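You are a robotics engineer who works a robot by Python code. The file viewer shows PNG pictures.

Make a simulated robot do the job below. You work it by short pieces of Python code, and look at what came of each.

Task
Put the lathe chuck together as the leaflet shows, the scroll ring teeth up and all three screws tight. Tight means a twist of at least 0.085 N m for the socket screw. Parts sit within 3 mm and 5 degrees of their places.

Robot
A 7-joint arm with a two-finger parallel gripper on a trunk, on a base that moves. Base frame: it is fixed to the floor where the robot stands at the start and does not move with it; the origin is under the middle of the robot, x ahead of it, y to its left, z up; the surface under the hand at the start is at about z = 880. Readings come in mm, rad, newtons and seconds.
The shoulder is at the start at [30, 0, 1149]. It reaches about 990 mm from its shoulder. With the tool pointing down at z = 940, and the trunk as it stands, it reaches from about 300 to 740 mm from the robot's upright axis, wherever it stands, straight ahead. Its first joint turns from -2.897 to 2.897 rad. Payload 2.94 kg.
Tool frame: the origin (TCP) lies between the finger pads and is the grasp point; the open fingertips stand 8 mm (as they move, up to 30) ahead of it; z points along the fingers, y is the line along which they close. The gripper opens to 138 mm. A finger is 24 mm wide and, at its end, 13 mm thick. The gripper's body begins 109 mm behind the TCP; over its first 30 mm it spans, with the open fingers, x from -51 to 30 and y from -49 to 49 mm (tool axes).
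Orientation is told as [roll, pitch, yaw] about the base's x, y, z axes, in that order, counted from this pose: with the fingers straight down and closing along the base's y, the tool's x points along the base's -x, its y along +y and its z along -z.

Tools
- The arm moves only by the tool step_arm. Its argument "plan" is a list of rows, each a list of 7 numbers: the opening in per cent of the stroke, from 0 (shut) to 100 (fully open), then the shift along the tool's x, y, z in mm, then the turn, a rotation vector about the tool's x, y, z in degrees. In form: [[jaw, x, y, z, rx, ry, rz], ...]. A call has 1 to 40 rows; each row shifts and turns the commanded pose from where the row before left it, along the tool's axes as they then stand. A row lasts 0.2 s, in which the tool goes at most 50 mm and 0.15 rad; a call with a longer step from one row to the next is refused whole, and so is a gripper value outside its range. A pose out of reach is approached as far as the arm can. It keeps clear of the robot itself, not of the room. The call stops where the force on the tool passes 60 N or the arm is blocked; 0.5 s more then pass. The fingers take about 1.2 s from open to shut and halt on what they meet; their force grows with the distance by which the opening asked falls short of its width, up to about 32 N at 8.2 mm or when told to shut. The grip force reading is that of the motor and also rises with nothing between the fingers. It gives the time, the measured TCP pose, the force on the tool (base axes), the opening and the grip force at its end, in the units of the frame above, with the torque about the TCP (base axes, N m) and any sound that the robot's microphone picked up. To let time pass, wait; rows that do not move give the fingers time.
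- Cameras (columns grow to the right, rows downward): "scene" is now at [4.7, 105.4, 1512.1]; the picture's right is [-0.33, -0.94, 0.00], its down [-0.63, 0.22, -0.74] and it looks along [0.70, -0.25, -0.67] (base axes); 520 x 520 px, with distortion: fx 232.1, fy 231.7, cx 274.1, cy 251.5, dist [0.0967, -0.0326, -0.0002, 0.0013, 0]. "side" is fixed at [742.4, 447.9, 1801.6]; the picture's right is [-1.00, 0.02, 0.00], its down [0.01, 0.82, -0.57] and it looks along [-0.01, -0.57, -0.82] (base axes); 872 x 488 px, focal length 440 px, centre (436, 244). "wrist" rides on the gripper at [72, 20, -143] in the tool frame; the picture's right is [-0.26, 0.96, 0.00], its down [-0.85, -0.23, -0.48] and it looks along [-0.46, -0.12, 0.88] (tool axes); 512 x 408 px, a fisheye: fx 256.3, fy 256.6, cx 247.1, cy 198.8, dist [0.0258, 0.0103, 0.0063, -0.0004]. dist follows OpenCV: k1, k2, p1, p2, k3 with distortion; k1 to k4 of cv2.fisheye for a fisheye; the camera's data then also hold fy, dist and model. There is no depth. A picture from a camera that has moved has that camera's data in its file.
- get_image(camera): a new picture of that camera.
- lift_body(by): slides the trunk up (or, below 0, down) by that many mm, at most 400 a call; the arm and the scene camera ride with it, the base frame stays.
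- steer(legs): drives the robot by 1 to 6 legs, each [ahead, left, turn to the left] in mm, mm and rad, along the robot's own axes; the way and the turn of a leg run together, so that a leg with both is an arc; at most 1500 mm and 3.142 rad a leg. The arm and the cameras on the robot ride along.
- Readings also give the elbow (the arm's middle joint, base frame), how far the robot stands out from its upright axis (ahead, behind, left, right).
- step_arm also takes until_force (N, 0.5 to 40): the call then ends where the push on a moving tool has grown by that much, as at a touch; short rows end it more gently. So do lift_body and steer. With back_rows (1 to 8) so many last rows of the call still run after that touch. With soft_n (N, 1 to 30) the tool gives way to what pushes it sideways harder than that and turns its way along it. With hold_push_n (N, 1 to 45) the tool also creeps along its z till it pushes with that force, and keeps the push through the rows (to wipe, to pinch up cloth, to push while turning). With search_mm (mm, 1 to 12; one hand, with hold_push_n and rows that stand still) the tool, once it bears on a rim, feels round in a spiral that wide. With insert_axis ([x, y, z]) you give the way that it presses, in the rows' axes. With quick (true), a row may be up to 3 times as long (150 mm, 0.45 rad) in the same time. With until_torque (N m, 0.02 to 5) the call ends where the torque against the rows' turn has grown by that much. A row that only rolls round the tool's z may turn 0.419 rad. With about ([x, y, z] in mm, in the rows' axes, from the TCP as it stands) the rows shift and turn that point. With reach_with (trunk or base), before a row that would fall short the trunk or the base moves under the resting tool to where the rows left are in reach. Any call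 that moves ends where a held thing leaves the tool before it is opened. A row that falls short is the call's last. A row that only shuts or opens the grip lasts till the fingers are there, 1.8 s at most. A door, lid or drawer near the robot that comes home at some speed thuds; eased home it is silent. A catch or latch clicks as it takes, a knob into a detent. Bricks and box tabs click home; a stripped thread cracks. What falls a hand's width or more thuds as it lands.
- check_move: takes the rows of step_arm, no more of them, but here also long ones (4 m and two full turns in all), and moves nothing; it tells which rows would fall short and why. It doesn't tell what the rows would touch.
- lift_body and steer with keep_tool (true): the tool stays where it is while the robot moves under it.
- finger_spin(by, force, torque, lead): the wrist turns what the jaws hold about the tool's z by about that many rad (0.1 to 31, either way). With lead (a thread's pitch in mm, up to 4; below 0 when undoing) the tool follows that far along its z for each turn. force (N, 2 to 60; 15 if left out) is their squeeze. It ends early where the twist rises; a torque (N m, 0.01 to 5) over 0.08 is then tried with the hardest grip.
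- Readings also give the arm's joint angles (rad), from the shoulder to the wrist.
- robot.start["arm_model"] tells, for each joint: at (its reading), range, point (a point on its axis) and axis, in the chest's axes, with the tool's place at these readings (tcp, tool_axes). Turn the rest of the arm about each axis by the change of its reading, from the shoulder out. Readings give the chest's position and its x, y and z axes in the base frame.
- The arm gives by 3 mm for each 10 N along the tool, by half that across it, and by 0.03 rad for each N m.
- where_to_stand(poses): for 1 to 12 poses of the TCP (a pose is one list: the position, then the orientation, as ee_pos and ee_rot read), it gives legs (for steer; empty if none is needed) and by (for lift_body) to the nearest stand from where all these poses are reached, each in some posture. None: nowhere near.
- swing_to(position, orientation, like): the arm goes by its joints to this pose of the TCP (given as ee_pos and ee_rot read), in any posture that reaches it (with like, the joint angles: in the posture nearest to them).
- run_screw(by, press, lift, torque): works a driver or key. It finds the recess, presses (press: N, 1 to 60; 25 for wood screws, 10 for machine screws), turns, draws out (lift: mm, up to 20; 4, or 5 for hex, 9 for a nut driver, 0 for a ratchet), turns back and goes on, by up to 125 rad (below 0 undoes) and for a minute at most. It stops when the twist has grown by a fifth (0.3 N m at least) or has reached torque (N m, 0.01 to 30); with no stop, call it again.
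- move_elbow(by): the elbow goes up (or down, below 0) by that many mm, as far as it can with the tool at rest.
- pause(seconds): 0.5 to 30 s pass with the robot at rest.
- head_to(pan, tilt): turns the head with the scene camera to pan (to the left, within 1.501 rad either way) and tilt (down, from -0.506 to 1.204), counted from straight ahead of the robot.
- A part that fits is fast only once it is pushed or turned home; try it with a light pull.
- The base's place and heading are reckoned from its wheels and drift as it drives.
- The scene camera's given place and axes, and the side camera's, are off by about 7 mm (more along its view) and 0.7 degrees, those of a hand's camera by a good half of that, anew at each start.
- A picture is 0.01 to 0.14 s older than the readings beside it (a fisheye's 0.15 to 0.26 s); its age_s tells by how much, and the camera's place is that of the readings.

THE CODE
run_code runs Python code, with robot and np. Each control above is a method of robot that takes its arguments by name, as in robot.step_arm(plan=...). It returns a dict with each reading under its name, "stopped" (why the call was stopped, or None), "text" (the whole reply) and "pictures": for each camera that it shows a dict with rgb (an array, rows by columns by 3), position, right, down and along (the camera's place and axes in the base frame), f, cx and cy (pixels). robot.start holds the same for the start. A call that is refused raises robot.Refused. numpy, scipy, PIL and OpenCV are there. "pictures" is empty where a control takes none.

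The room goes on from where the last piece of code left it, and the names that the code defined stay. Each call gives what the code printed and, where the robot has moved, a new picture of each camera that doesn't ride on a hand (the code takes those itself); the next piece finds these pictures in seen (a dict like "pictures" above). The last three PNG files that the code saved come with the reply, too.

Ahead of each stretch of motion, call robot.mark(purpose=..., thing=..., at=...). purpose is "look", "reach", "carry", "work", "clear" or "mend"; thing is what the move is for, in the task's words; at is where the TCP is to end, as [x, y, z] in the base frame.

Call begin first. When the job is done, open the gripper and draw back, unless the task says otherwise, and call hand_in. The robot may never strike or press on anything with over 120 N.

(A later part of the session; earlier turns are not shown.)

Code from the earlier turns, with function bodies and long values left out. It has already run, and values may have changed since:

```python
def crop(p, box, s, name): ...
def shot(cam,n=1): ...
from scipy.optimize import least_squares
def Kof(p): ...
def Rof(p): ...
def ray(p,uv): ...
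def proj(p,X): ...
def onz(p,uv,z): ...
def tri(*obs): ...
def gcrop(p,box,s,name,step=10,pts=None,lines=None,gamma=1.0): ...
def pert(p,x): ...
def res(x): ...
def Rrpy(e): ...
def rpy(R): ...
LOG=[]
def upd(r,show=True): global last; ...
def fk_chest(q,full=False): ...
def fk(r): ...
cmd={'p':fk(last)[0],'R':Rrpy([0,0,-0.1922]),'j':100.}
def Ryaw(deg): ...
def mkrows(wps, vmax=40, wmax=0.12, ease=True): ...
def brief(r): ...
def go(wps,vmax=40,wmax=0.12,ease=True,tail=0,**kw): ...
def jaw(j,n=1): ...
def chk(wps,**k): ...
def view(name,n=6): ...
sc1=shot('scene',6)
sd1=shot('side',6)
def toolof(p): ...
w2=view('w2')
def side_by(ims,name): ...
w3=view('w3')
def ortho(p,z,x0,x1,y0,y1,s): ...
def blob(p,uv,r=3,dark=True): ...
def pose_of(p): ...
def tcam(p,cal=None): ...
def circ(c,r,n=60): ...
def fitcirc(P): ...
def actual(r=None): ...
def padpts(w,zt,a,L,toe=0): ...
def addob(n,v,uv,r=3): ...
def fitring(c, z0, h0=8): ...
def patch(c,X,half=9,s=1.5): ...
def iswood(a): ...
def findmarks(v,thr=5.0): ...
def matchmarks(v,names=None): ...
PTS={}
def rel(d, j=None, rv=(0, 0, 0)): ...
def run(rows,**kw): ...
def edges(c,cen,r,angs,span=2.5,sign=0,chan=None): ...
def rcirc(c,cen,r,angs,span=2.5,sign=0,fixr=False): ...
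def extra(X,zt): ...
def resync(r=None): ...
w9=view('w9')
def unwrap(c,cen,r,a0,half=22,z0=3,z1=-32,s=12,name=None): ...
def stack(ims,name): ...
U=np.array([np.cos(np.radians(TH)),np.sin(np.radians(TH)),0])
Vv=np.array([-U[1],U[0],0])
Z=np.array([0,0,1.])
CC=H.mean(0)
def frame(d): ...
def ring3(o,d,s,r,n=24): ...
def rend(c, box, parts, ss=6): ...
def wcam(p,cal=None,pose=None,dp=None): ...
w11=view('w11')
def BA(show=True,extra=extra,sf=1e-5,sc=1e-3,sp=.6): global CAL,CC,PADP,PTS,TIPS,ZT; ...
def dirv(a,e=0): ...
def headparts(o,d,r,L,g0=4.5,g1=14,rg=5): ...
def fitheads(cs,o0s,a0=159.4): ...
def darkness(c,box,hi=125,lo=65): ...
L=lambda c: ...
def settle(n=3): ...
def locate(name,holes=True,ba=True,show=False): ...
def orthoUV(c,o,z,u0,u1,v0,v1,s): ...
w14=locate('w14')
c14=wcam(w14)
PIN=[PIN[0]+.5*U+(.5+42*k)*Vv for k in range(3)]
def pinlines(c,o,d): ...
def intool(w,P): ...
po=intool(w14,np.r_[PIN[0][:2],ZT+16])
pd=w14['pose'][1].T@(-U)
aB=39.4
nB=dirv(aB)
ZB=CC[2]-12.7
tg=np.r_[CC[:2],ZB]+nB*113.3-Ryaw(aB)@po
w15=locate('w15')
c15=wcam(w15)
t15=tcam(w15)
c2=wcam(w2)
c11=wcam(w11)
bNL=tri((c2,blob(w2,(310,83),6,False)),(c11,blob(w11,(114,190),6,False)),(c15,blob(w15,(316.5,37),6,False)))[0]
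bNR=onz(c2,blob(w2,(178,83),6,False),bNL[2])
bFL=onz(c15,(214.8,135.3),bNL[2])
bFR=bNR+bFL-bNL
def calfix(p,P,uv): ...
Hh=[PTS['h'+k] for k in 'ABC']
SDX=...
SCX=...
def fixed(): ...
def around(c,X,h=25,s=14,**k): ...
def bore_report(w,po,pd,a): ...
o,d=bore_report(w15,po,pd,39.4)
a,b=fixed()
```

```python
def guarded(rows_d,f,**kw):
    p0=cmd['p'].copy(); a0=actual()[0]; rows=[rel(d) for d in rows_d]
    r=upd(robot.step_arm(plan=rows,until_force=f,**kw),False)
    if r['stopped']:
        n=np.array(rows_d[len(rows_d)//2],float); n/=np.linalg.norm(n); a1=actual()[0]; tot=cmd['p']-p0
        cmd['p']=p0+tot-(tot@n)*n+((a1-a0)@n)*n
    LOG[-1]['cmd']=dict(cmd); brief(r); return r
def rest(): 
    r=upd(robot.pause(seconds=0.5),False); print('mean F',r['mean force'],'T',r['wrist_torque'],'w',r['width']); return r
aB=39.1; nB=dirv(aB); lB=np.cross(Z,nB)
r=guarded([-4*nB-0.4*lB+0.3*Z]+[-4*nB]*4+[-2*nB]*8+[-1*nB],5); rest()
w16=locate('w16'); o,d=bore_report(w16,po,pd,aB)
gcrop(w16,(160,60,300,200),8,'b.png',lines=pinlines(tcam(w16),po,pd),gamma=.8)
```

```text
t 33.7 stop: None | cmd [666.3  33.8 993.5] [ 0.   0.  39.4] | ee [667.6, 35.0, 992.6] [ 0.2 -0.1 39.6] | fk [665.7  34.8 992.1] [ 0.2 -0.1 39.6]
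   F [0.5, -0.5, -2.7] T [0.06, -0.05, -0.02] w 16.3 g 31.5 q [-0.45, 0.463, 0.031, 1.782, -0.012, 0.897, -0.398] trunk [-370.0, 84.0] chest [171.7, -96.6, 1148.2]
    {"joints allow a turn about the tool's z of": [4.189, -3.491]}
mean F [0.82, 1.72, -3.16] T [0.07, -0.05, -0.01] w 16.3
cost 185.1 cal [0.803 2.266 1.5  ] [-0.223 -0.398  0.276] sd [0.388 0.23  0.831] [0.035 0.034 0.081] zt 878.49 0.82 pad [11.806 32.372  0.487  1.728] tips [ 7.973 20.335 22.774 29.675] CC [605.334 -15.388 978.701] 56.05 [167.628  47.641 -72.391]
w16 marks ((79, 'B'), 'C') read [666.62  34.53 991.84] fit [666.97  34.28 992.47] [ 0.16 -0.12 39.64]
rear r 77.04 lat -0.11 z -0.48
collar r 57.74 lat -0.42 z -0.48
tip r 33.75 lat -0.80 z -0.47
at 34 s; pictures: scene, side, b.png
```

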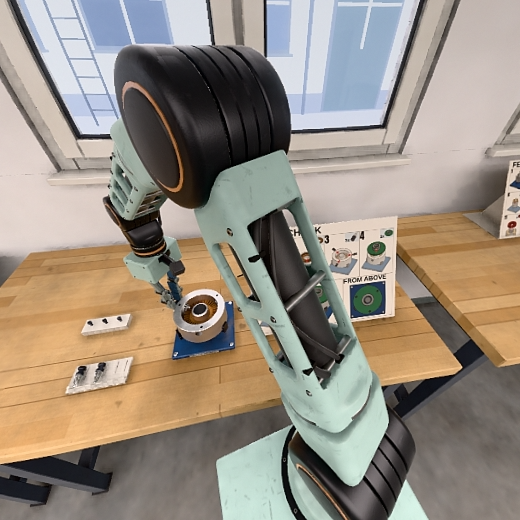

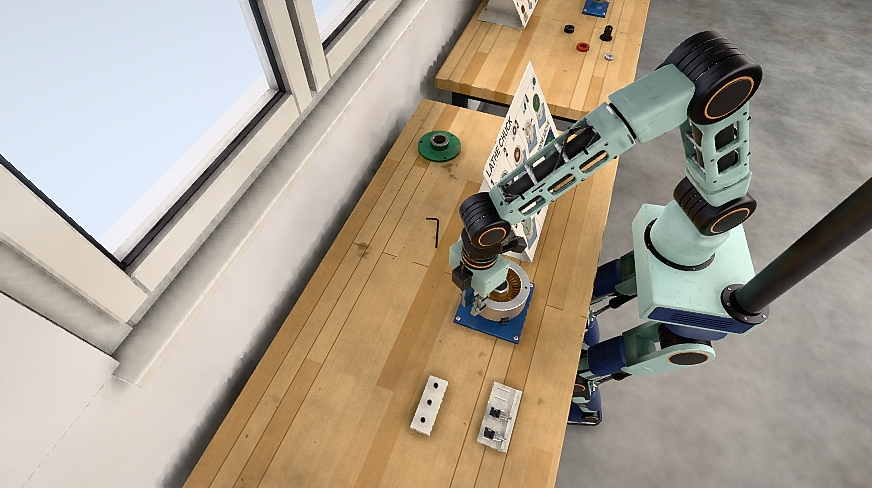

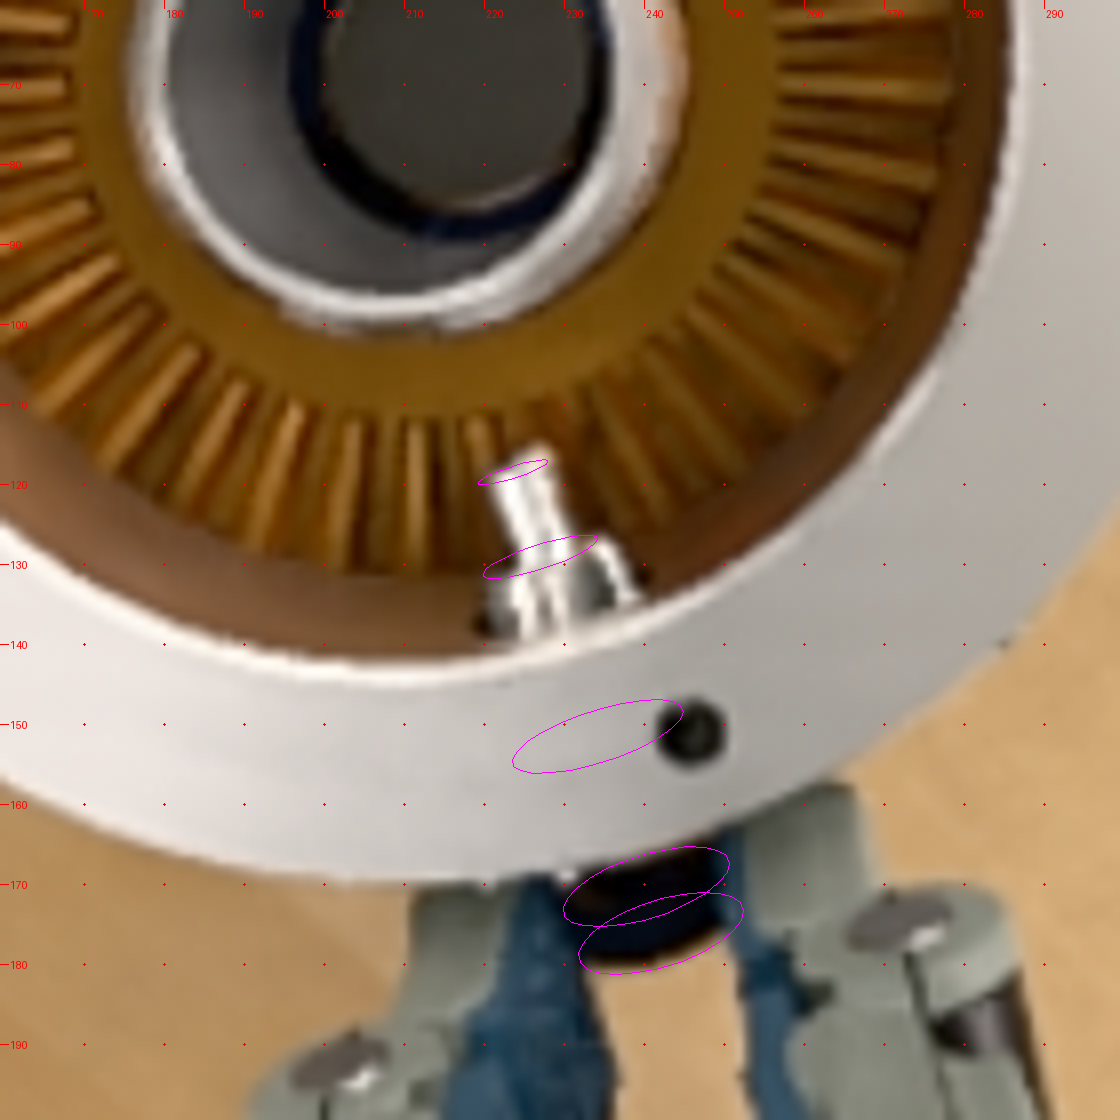

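```python
r=run([rel(-1.2*nB+0.2*lB-1.0*Z),rel([0,0,0]),rel([0,0,0],17)])
robot.mark(purpose='reach',thing='first pinion',at=[float(v) for v in cmd['p']+14*nB-5*Z])
r=run([rel(4*nB-1*Z),rel(6*nB-2.5*Z),rel(4*nB-1.5*Z),rel([0,0,0]),rel([0,0,0],0)]+settle(1))
w17=locate('w17'); t,R=w17['pose']; print((t-CC)@nB-12,(t-CC)@lB,t[2]-CC[2])
gcrop(w17,(160,50,300,200),8,'b.png',gamma=.8,lines=pinlines(wcam(w17),CC+75.5*nB-13.3*Z,-nB))
```

```text
t 35.1 stop: None | cmd [665.2  33.2 992.5] [ 0.   0.  39.4] | ee [666.9, 32.4, 991.5] [ 0.2  0.  39.5] | fk [665.2  34.2 992.5] [ 0.2 -0.1 39.5]
   F [0.5, -0.8, 1.0] T [-0.01, 0.03, 0.02] w 23.5 g 0.0 q [-0.45, 0.461, 0.03, 1.784, -0.012, 0.897, -0.398] trunk [-370.0, 84.0] chest [171.4, -96.8, 1148.2]
    {'mean force': [-0.03, 0.59, -0.13], "joints allow a turn about the tool's z of": [4.189, -3.491]}
t 36.9 stop: None | cmd [676.1  42.  987.5] [ 0.   0.  39.4] | ee [677.0, 42.7, 987.2] [ 0.1 -0.1 39.7] | fk [675.6  42.5 987.4] [ 0.2  0.1 39.6]
   F [0.5, 0.3, 0.1] T [-0.02, 0.01, -0.01] w 0.2 g 25.2 q [-0.461, 0.499, 0.031, 1.738, -0.016, 0.908, -0.386] trunk [-370.0, 84.0] chest [171.4, -96.8, 1148.2]
    {'mean force': [0.02, -0.21, -0.11], "joints allow a turn about the tool's z of": [4.189, -3.491]}
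cost 195.9 cal [0.832 2.259 1.496] [-0.226 -0.405  0.273] sd [0.378 0.226 0.82 ] [0.034 0.032 0.08 ] zt 878.5 0.79 pad [11.808 32.367  0.494  1.733] tips [ 7.973 20.337 22.777 29.678] CC [605.364 -15.383 978.724] 56.04 [167.641  47.634 -72.39 ]
w17 marks ((70, 'B'), 'C') read [676.98  42.29 987.27] fit [676.81  42.29 987.17] [ 0.21  0.04 39.65]
79.81996571238373 -0.3049109585722088 8.447907817846499
at 37 s; pictures: scene, side, b.png
```

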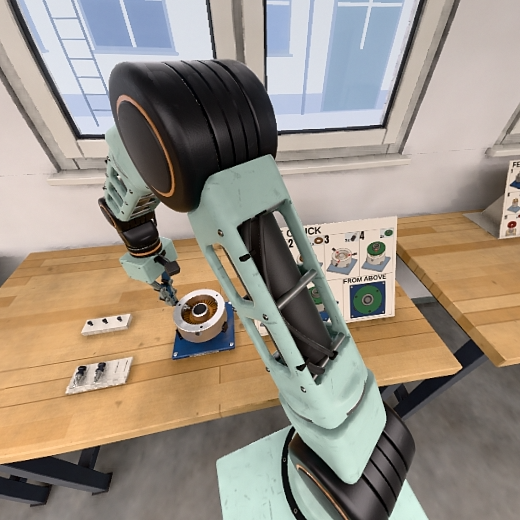

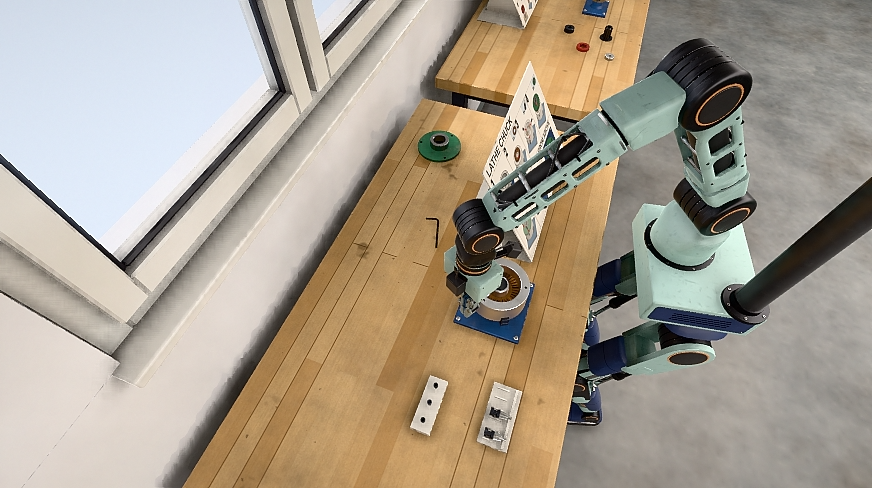

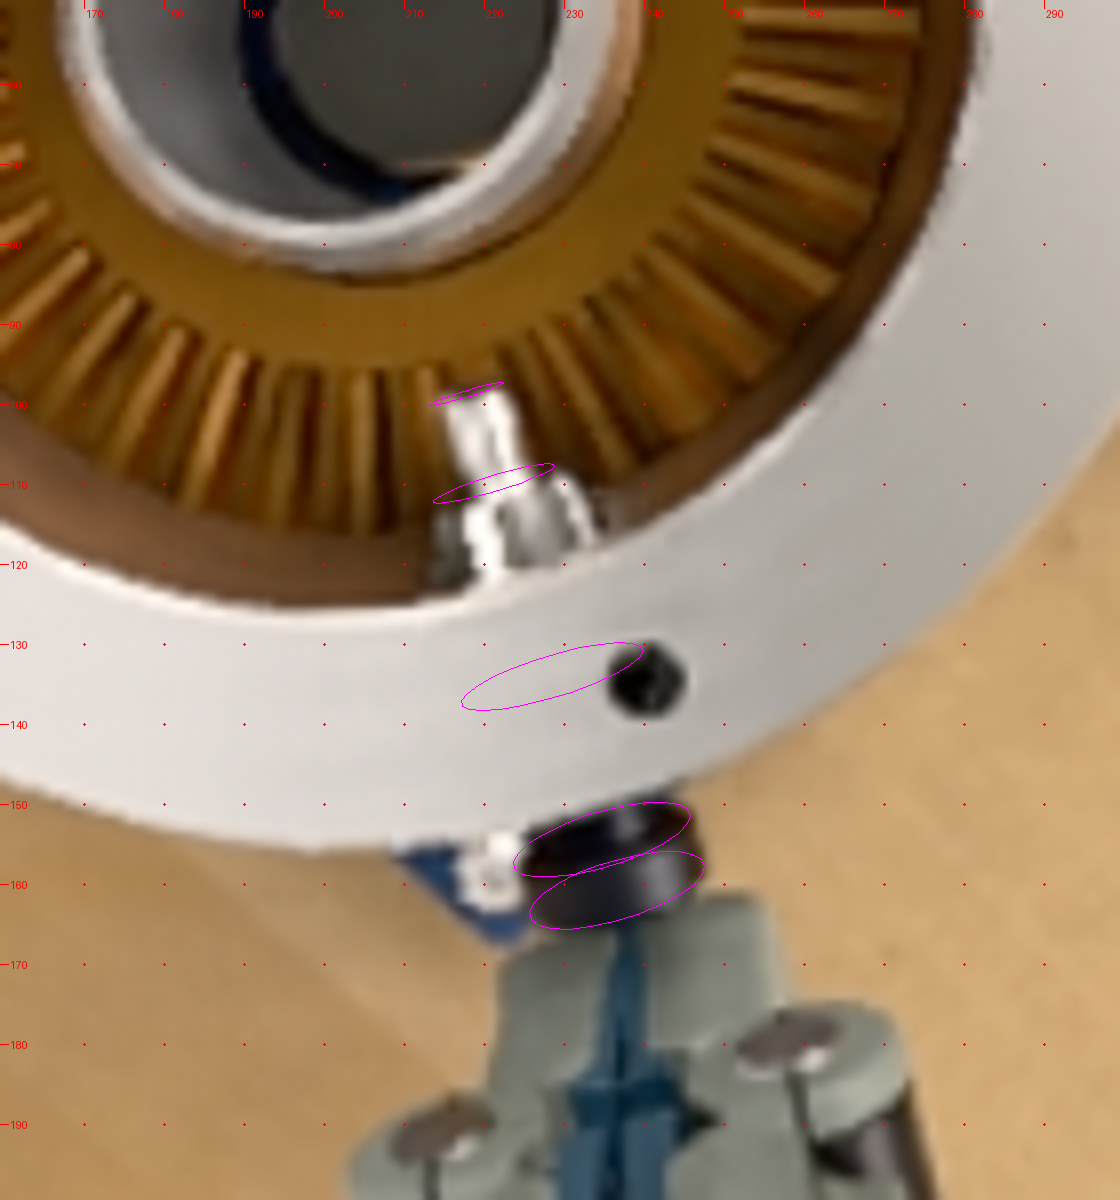

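```python
robot.mark(purpose='work',thing='first pinion',at=[float(v) for v in cmd['p']-15*nB])
r=guarded([-3*nB]*4+[-1.5*nB]*5,8); print(r['text'][-200:]); rest()
w18=locate('w18'); t,R=w18['pose']; print((t-CC)@nB-12,(t-CC)@lB,t[2]-CC[2])
gcrop(w18,(160,60,300,200),8,'b.png',gamma=.8,lines=pinlines(wcam(w18),CC+65*nB-13.3*Z,-nB))
```

```text
t 38.9 stop: None | cmd [661.   29.7 987.5] [ 0.   0.  39.4] | ee [665.6, 32.7, 987.1] [ 0.2 -0.4 39.5] | fk [663.7  32.9 988.5] [ 0.1 -0.4 39.6]
   F [6.3, 6.3, -0.3] T [0.08, -0.06, 0.02] w 0.2 g 25.2 q [-0.445, 0.459, 0.033, 1.801, -0.012, 0.876, -0.401] trunk [-370.0, 84.0] chest [172.3, -95.6, 1147.6]
    {"joints allow a turn about the tool's z of": [4.189, -3.491]}
ands out: [516.0, 283.0, 283.0, 283.0]
chest position: [172.3, -95.6, 1147.6]
chest axes: [[0.9815, -0.1915, -0.0006], [0.1915, 0.9815, -0.0008], [0.0007, 0.0006, 1.0]]
head pan, tilt: [-0.337, 0.733]
mean F [5.9, 5.71, 0.21] T [0.04, -0.08, 0.0] w 0.2
cost 213.1 cal [0.837 2.251 1.483] [-0.228 -0.404  0.267] sd [0.373 0.224 0.814] [0.032 0.03  0.08 ] zt 878.47 0.78 pad [11.809 32.369  0.501  1.735] tips [ 7.973 20.339 22.779 29.683] CC [605.378 -15.409 978.73 ] 56.04 [167.65   47.634 -72.395]
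w18 marks ((74, 'B'), 'C') read [665.47  32.58 987.71] fit [665.22  32.72 987.67] [ 0.13 -0.41 39.64]
64.7954596564025 -0.38718217089097573 8.940067819826027
at 39 s; pictures: scene, side, b.png
```

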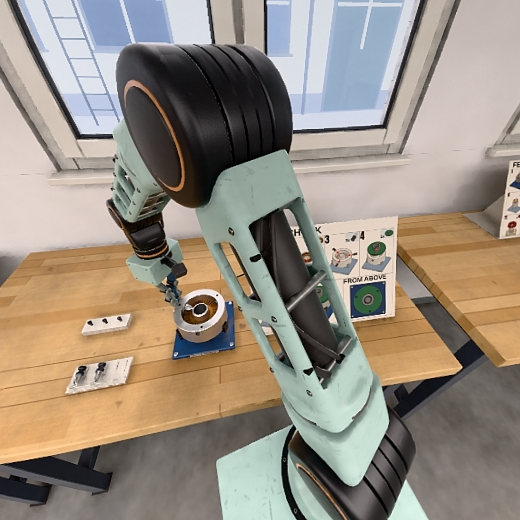

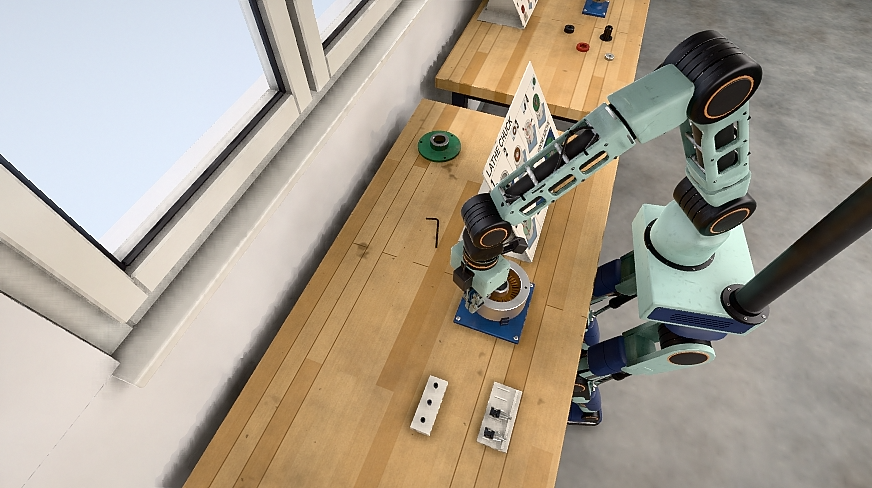

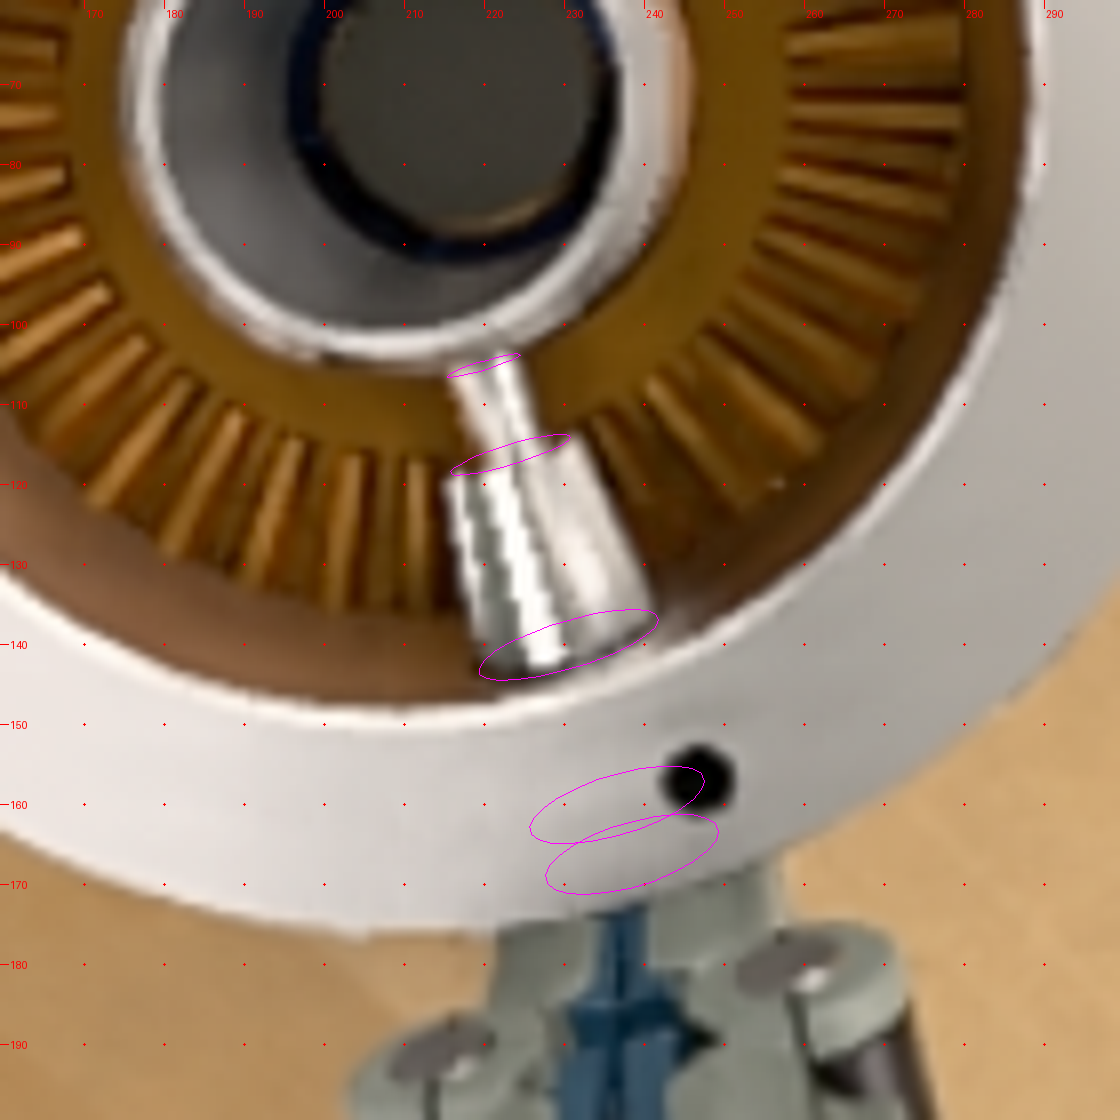

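```python
TH=-20.9; U=dirv(TH); Vv=np.cross(Z,U)
tg=PIN[1]+2.2*U; tg[2]=928
wps=[(cmd['p']+18*nB+2*Z,None,None),([675,140,990],Ryaw(100),19),(tg+[0,0,25],Ryaw(159.1),None),(tg,None,None)]
chk(wps)
robot.mark(purpose='reach',thing='second pinion',at=[float(tg[0]),float(tg[1]),921.4])
go(wps,vmax=28,wmax=.135,tail=3)
w19=locate('w19',show=True); c19=wcam(w19); findmarks('w19',6)
gcrop(w19,(0,0,512,408),2.5,'a.png',step=50)
gcrop(w19,(150,150,290,260),9,'b.png',lines=pinlines(c19,PIN[1],-U)+pinlines(c19,PIN[2],-U),gamma=.7)
```

```text
every row is in reach
t 44.2 stop: None | cmd [638.1 228.8 928. ] [  0.    0.  159.1] | ee [638.1, 227.7, 927.2] [  0.2   0.2 159.1] | fk [637.5 228.6 926.7] [  0.3   0.3 159.1]
   F [0.5, 0.1, 0.3] T [0.04, -0.03, 0.02] w 26.0 g 0.0 q [-0.515, 0.764, 0.476, 1.566, -0.419, 0.916, -1.833] trunk [-370.0, 84.0] chest [170.4, -96.8, 1149.8]
    {'mean force': [0.18, 0.21, 0.1], "joints allow a turn about the tool's z of": [5.76, -1.571]}
w1 3 err 0.09 [-0.1   1.48  1.49] [ 0.02 -0.01  0.02]
w10 47 err 0.62 [1.83 0.82 4.73] [-0.12  0.1   0.06]
w11 68 err 0.41 [ 0.39  0.48 -0.67] [ 0.06 -0.    0.07]
w12 57 err 0.37 [-0.16 -0.53 -0.57] [-0.02  0.    0.04]
w13 59 err 0.5 [-0.25 -0.59 -0.18] [ 0.03 -0.05  0.05]
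w14 59 err 0.72 [-0.23  0.58  0.49] [ 0.03 -0.    0.07]
w15 80 err 0.58 [-0.29 -0.45  0.25] [ 0.07 -0.03 -0.51]
w16 81 err 0.51 [ 0.4  -0.39  0.63] [ 0.01 -0.03  0.04]
w17 72 err 0.47 [-0.14 -0.14 -0.1 ] [ 0.04  0.01 -0.04]
w18 76 err 0.73 [-0.26  0.05 -0.04] [-0.03  0.    0.05]
w19 30 err 0.5 [-0.27  0.29 -0.22] [0.04 0.02 0.11]
w2 93 err 0.48 [-0.1  -1.58  1.84] [-0.12  0.21  0.06]
w3 60 err 0.47 [ 1.24 -0.08  1.16] [ 0.01 -0.    0.02]
w4 53 err 0.41 [ 0.07 -0.33  0.74] [-0.07  0.06 -0.04]
w6 7 err 0.41 [ 0.24  0.4  -0.45] [-0.02  0.02  0.03]
w9 81 err 0.59 [0.49 0.29 0.53] [ 0.04 -0.03  0.02]
cost 227.8 cal [0.611 2.174 1.858] [-0.227 -0.406  0.263] sd [0.28  0.202 0.713] [0.029 0.029 0.078] zt 878.28 0.72 pad [11.773 32.329  0.256  1.669] tips [ 7.965 20.247 22.668 29.458] CC [605.59  -15.389 978.465] 56.0 [167.646  47.629 -72.4  ]
w19 marks 30 read [639.01 227.96 926.82] fit [638.74 228.25 926.6 ] [  0.17   0.23 159.21]
at 44 s; pictures: scene, side, a.png, b.png
```

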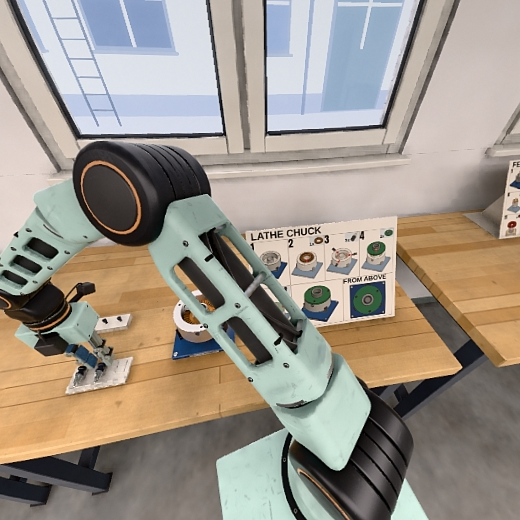

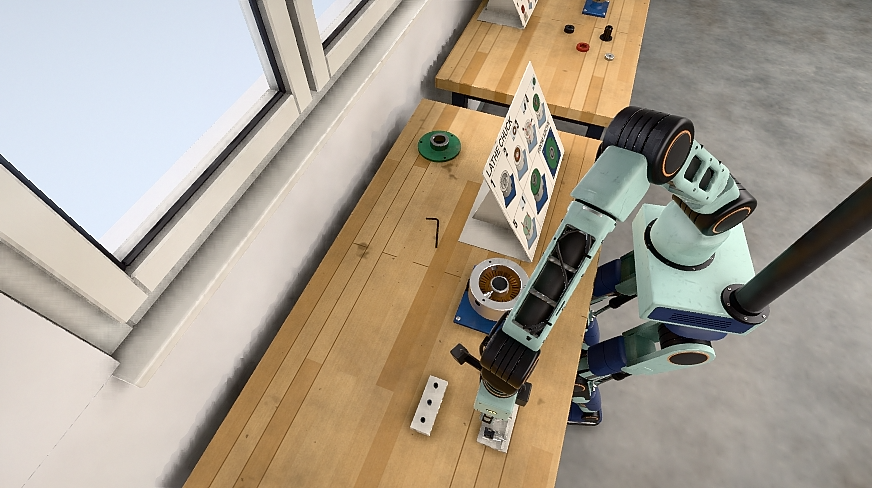

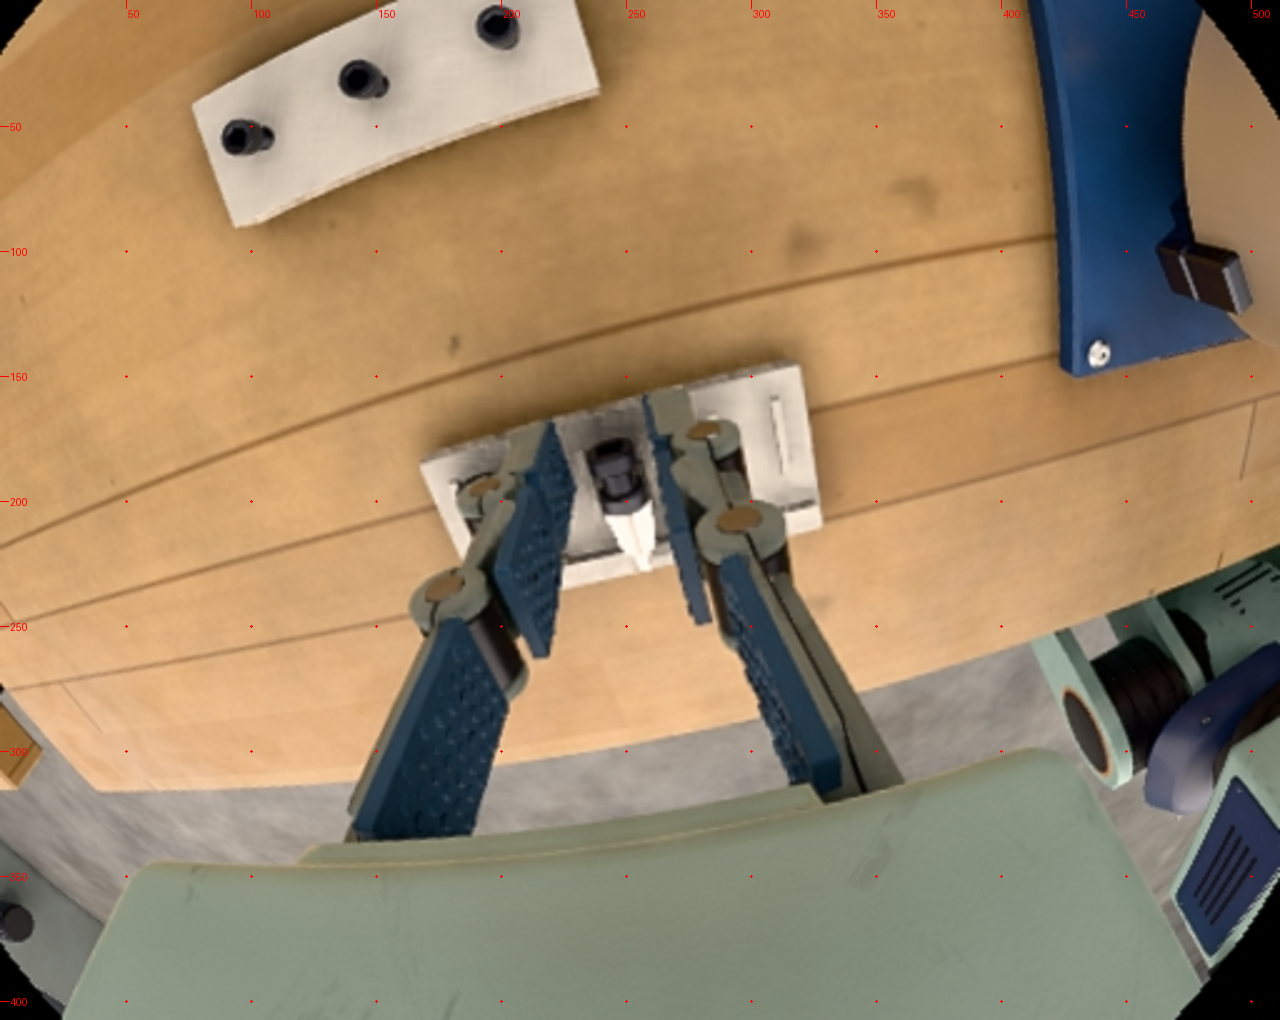

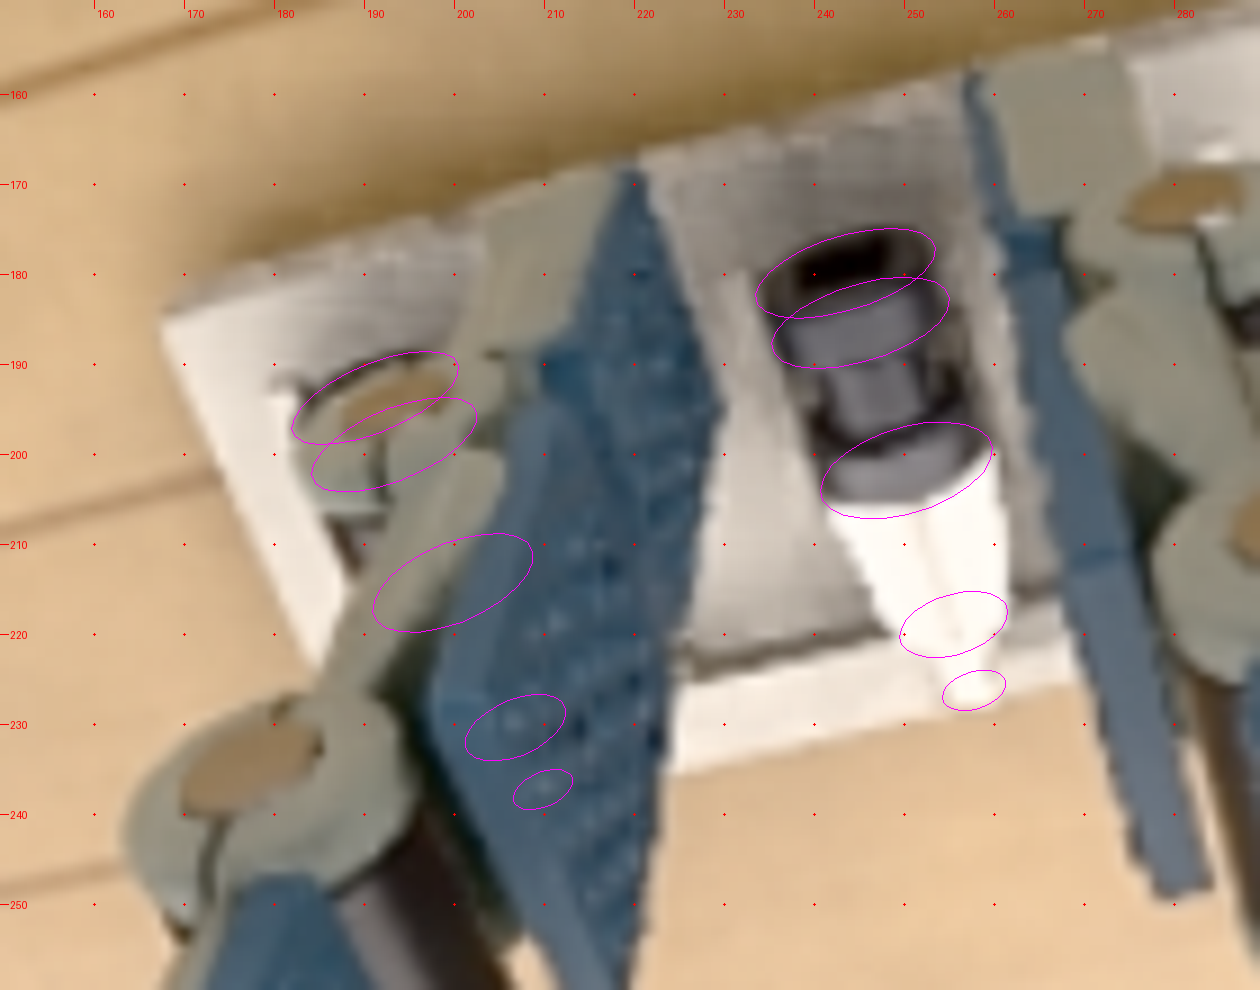

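```python
tg=PIN[1]+2.2*U+0.3*Vv; tg[2]=ZT+43.2; d=tg-w19['pose'][0]; print(d)
r=run([rel(d*[1,1,.6]),rel(d*[0,0,.4]),rel([0,0,0]),rel([0,0,0],0)]+settle(2))
w20=locate('w20'); c20=wcam(w20)
po=intool(w20,np.r_[PIN[1][:2],ZT+16]); pd=w20['pose'][1].T@(-U); print(po,pd)
gcrop(w20,(190,150,290,260),9,'b.png',lines=pinlines(tcam(w20),po,pd),gamma=.7)
```

```text
[-0.562  0.865 -5.121]
t 46.0 stop: None | cmd [637.5 229.7 922.9] [  0.    0.  159.1] | ee [638.3, 229.7, 921.3] [  0.2   0.2 159.1] | fk [636.3 231.  922.9] [  0.2   0.2 159.1]
   F [0.0, 0.2, 1.3] T [-0.02, 0.0, -0.01] w 16.1 g 32.0 q [-0.52, 0.771, 0.475, 1.566, -0.422, 0.909, -1.827] trunk [-370.0, 84.0] chest [170.4, -96.8, 1149.8]
    {'mean force': [0.12, 0.07, -0.13], "joints allow a turn about the tool's z of": [5.76, -1.571]}
cost 237.4 cal [0.654 2.223 1.818] [-0.218 -0.411  0.268] sd [0.245 0.191 0.679] [0.027 0.027 0.078] zt 878.19 0.7 pad [11.779 32.327  0.291  1.682] tips [ 7.966 20.26  22.683 29.489] CC [605.562 -15.397 978.417] 56.03 [167.635  47.623 -72.409]
w20 marks 32 read [638.58 230.25 921.69] fit [638.5  230.06 922.26] [  0.14   0.2  159.14]
[-2.26   1.23  28.073] [-1.    -0.001 -0.003]
at 46 s; pictures: scene, side, b.png
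```

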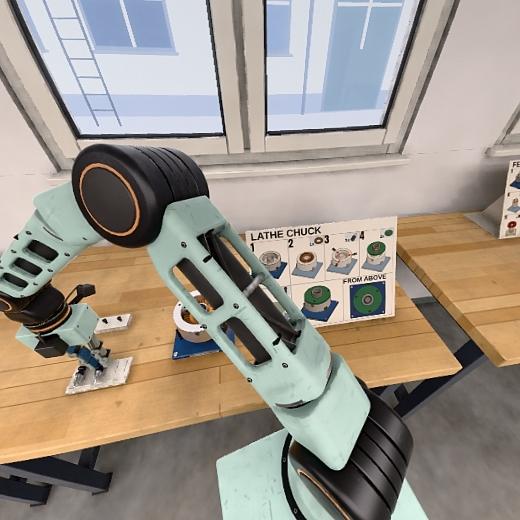

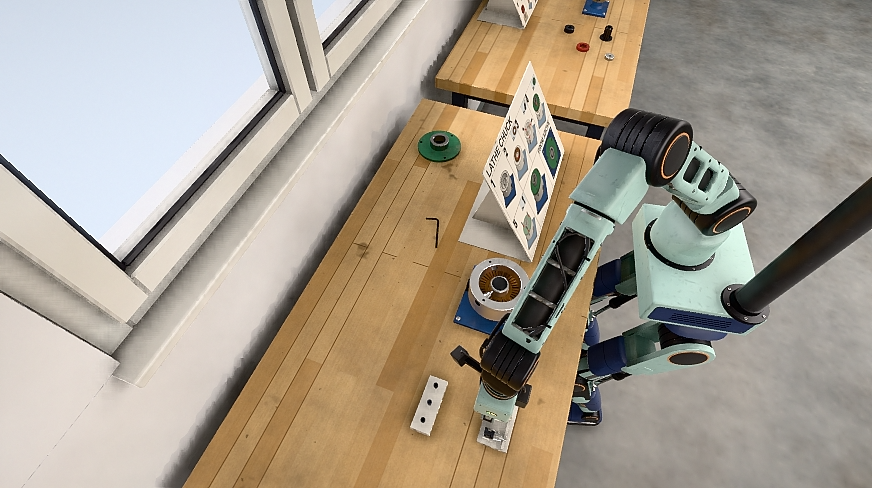

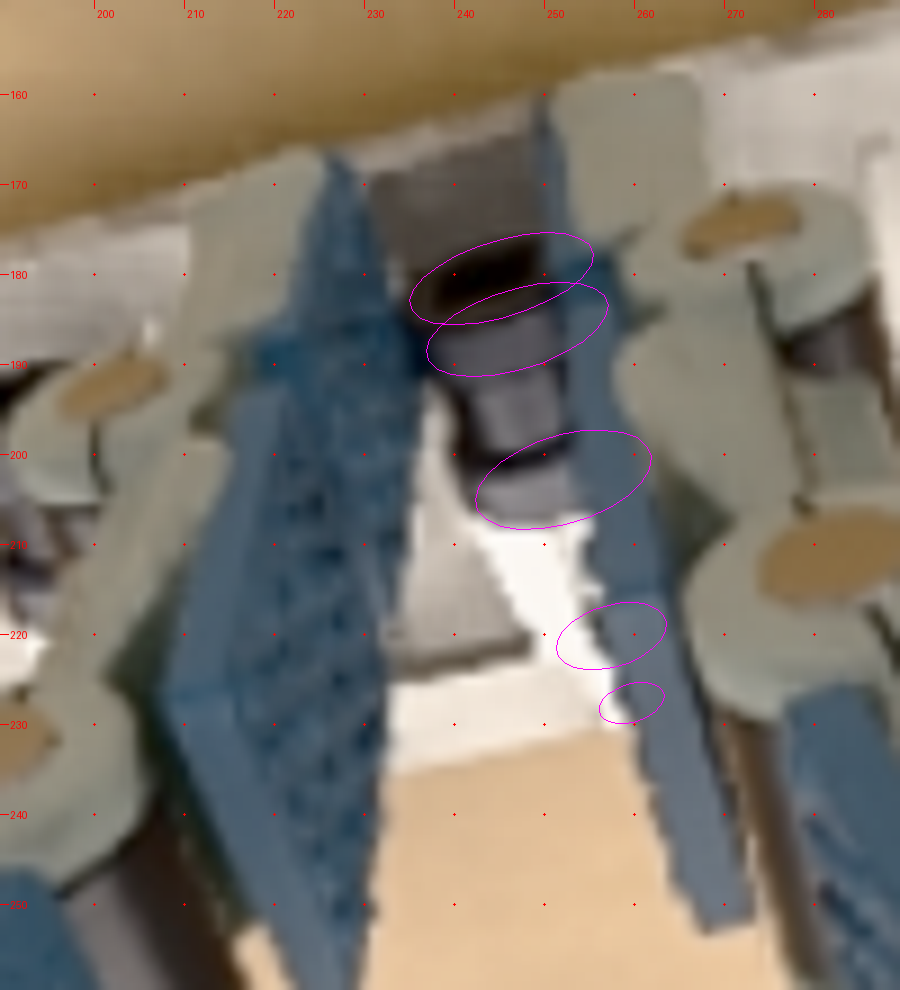

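```python
po[1]=0.1; aA=159.1; nA=dirv(aA); lA=np.cross(Z,nA); BD=13.3
def bore_report(w,po,pd,a):
    t,R=w['pose']; o=t+R@po; d=R@pd; n=dirv(a); l=np.cross(Z,n); c0=CC-BD*Z
    for nm,s in (('rear',0),('collar',19.3),('tip',43.3)): e=o+s*d-c0; print(nm,'r %.2f lat %.2f z %.2f'%(e@n,e@l,e[2]))
    return o,d
tg=CC-BD*Z+nA*113.3-Ryaw(aA-180)@po; print(tg)
wps=[(cmd['p']+[0,0,20],None,None),([570,170,985],Ryaw(80),None),(tg+nA*14+[3,25,.5],Ryaw(-10),None),(tg+[0,0,.5],Ryaw(aA-180),None)]
chk(wps)
robot.mark(purpose='carry',thing='second pinion',at=[float(v) for v in tg-nA*37])
go(wps,vmax=25,wmax=.135,tail=3)
w21=locate('w21'); c21=wcam(w21); o,d=bore_report(w21,po,pd,aA)
gcrop(w21,(0,0,512,408),2.5,'a.png',step=50)
gcrop(w21,(200,165,300,275),9,'b.png',lines=pinlines(tcam(w21),po,pd)+[proj(c21,ring3(CC-BD*Z,nA,64.8,8.2))],gamma=.7)
a,b=fixed(); side_by([around(a,o+20*d,lines=pinlines(a,o,d)),around(b,o+20*d,lines=pinlines(b,o,d))],'c.png')
```

```text
[497.57   25.734 993.19 ]
every row is in reach
t 52.1 stop: None | cmd [497.6  25.7 993.7] [  0.    0.  -20.9] | ee [498.6, 24.8, 992.8] [ -0.2  -0.1 -20.9] | fk [497.2  25.5 993.4] [ -0.3  -0.1 -20.8]
   F [-0.9, -0.3, 0.1] T [-0.04, 0.0, 0.0] w 16.1 g 32.0 q [-0.674, 0.091, -0.077, 2.325, 0.003, 0.728, 0.766] trunk [-370.0, 84.0] chest [170.3, -96.8, 1149.8]
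    {'mean force': [0.17, 0.07, -0.01], "joints allow a turn about the tool's z of": [2.269, -3.84]}
cost 254.8 cal [0.682 2.3   1.789] [-0.209 -0.416  0.294] sd [0.236 0.187 0.673] [0.026 0.026 0.075] zt 878.09 0.7 pad [11.782 32.327  0.322  1.694] tips [ 7.967 20.273 22.699 29.53 ] CC [605.404 -15.423 978.383] 56.07 [167.609  47.599 -72.443]
w21 marks ((62, 'A'), 'C') read [498.24  25.25 992.78] fit [499.07  24.9  992.82] [ -0.29  -0.15 -20.82]
rear r 111.39 lat 0.30 z -0.33
collar r 92.09 lat 0.29 z -0.22
tip r 68.09 lat 0.27 z -0.08
at 52 s; pictures: scene, side, a.png, b.png, c.png
```

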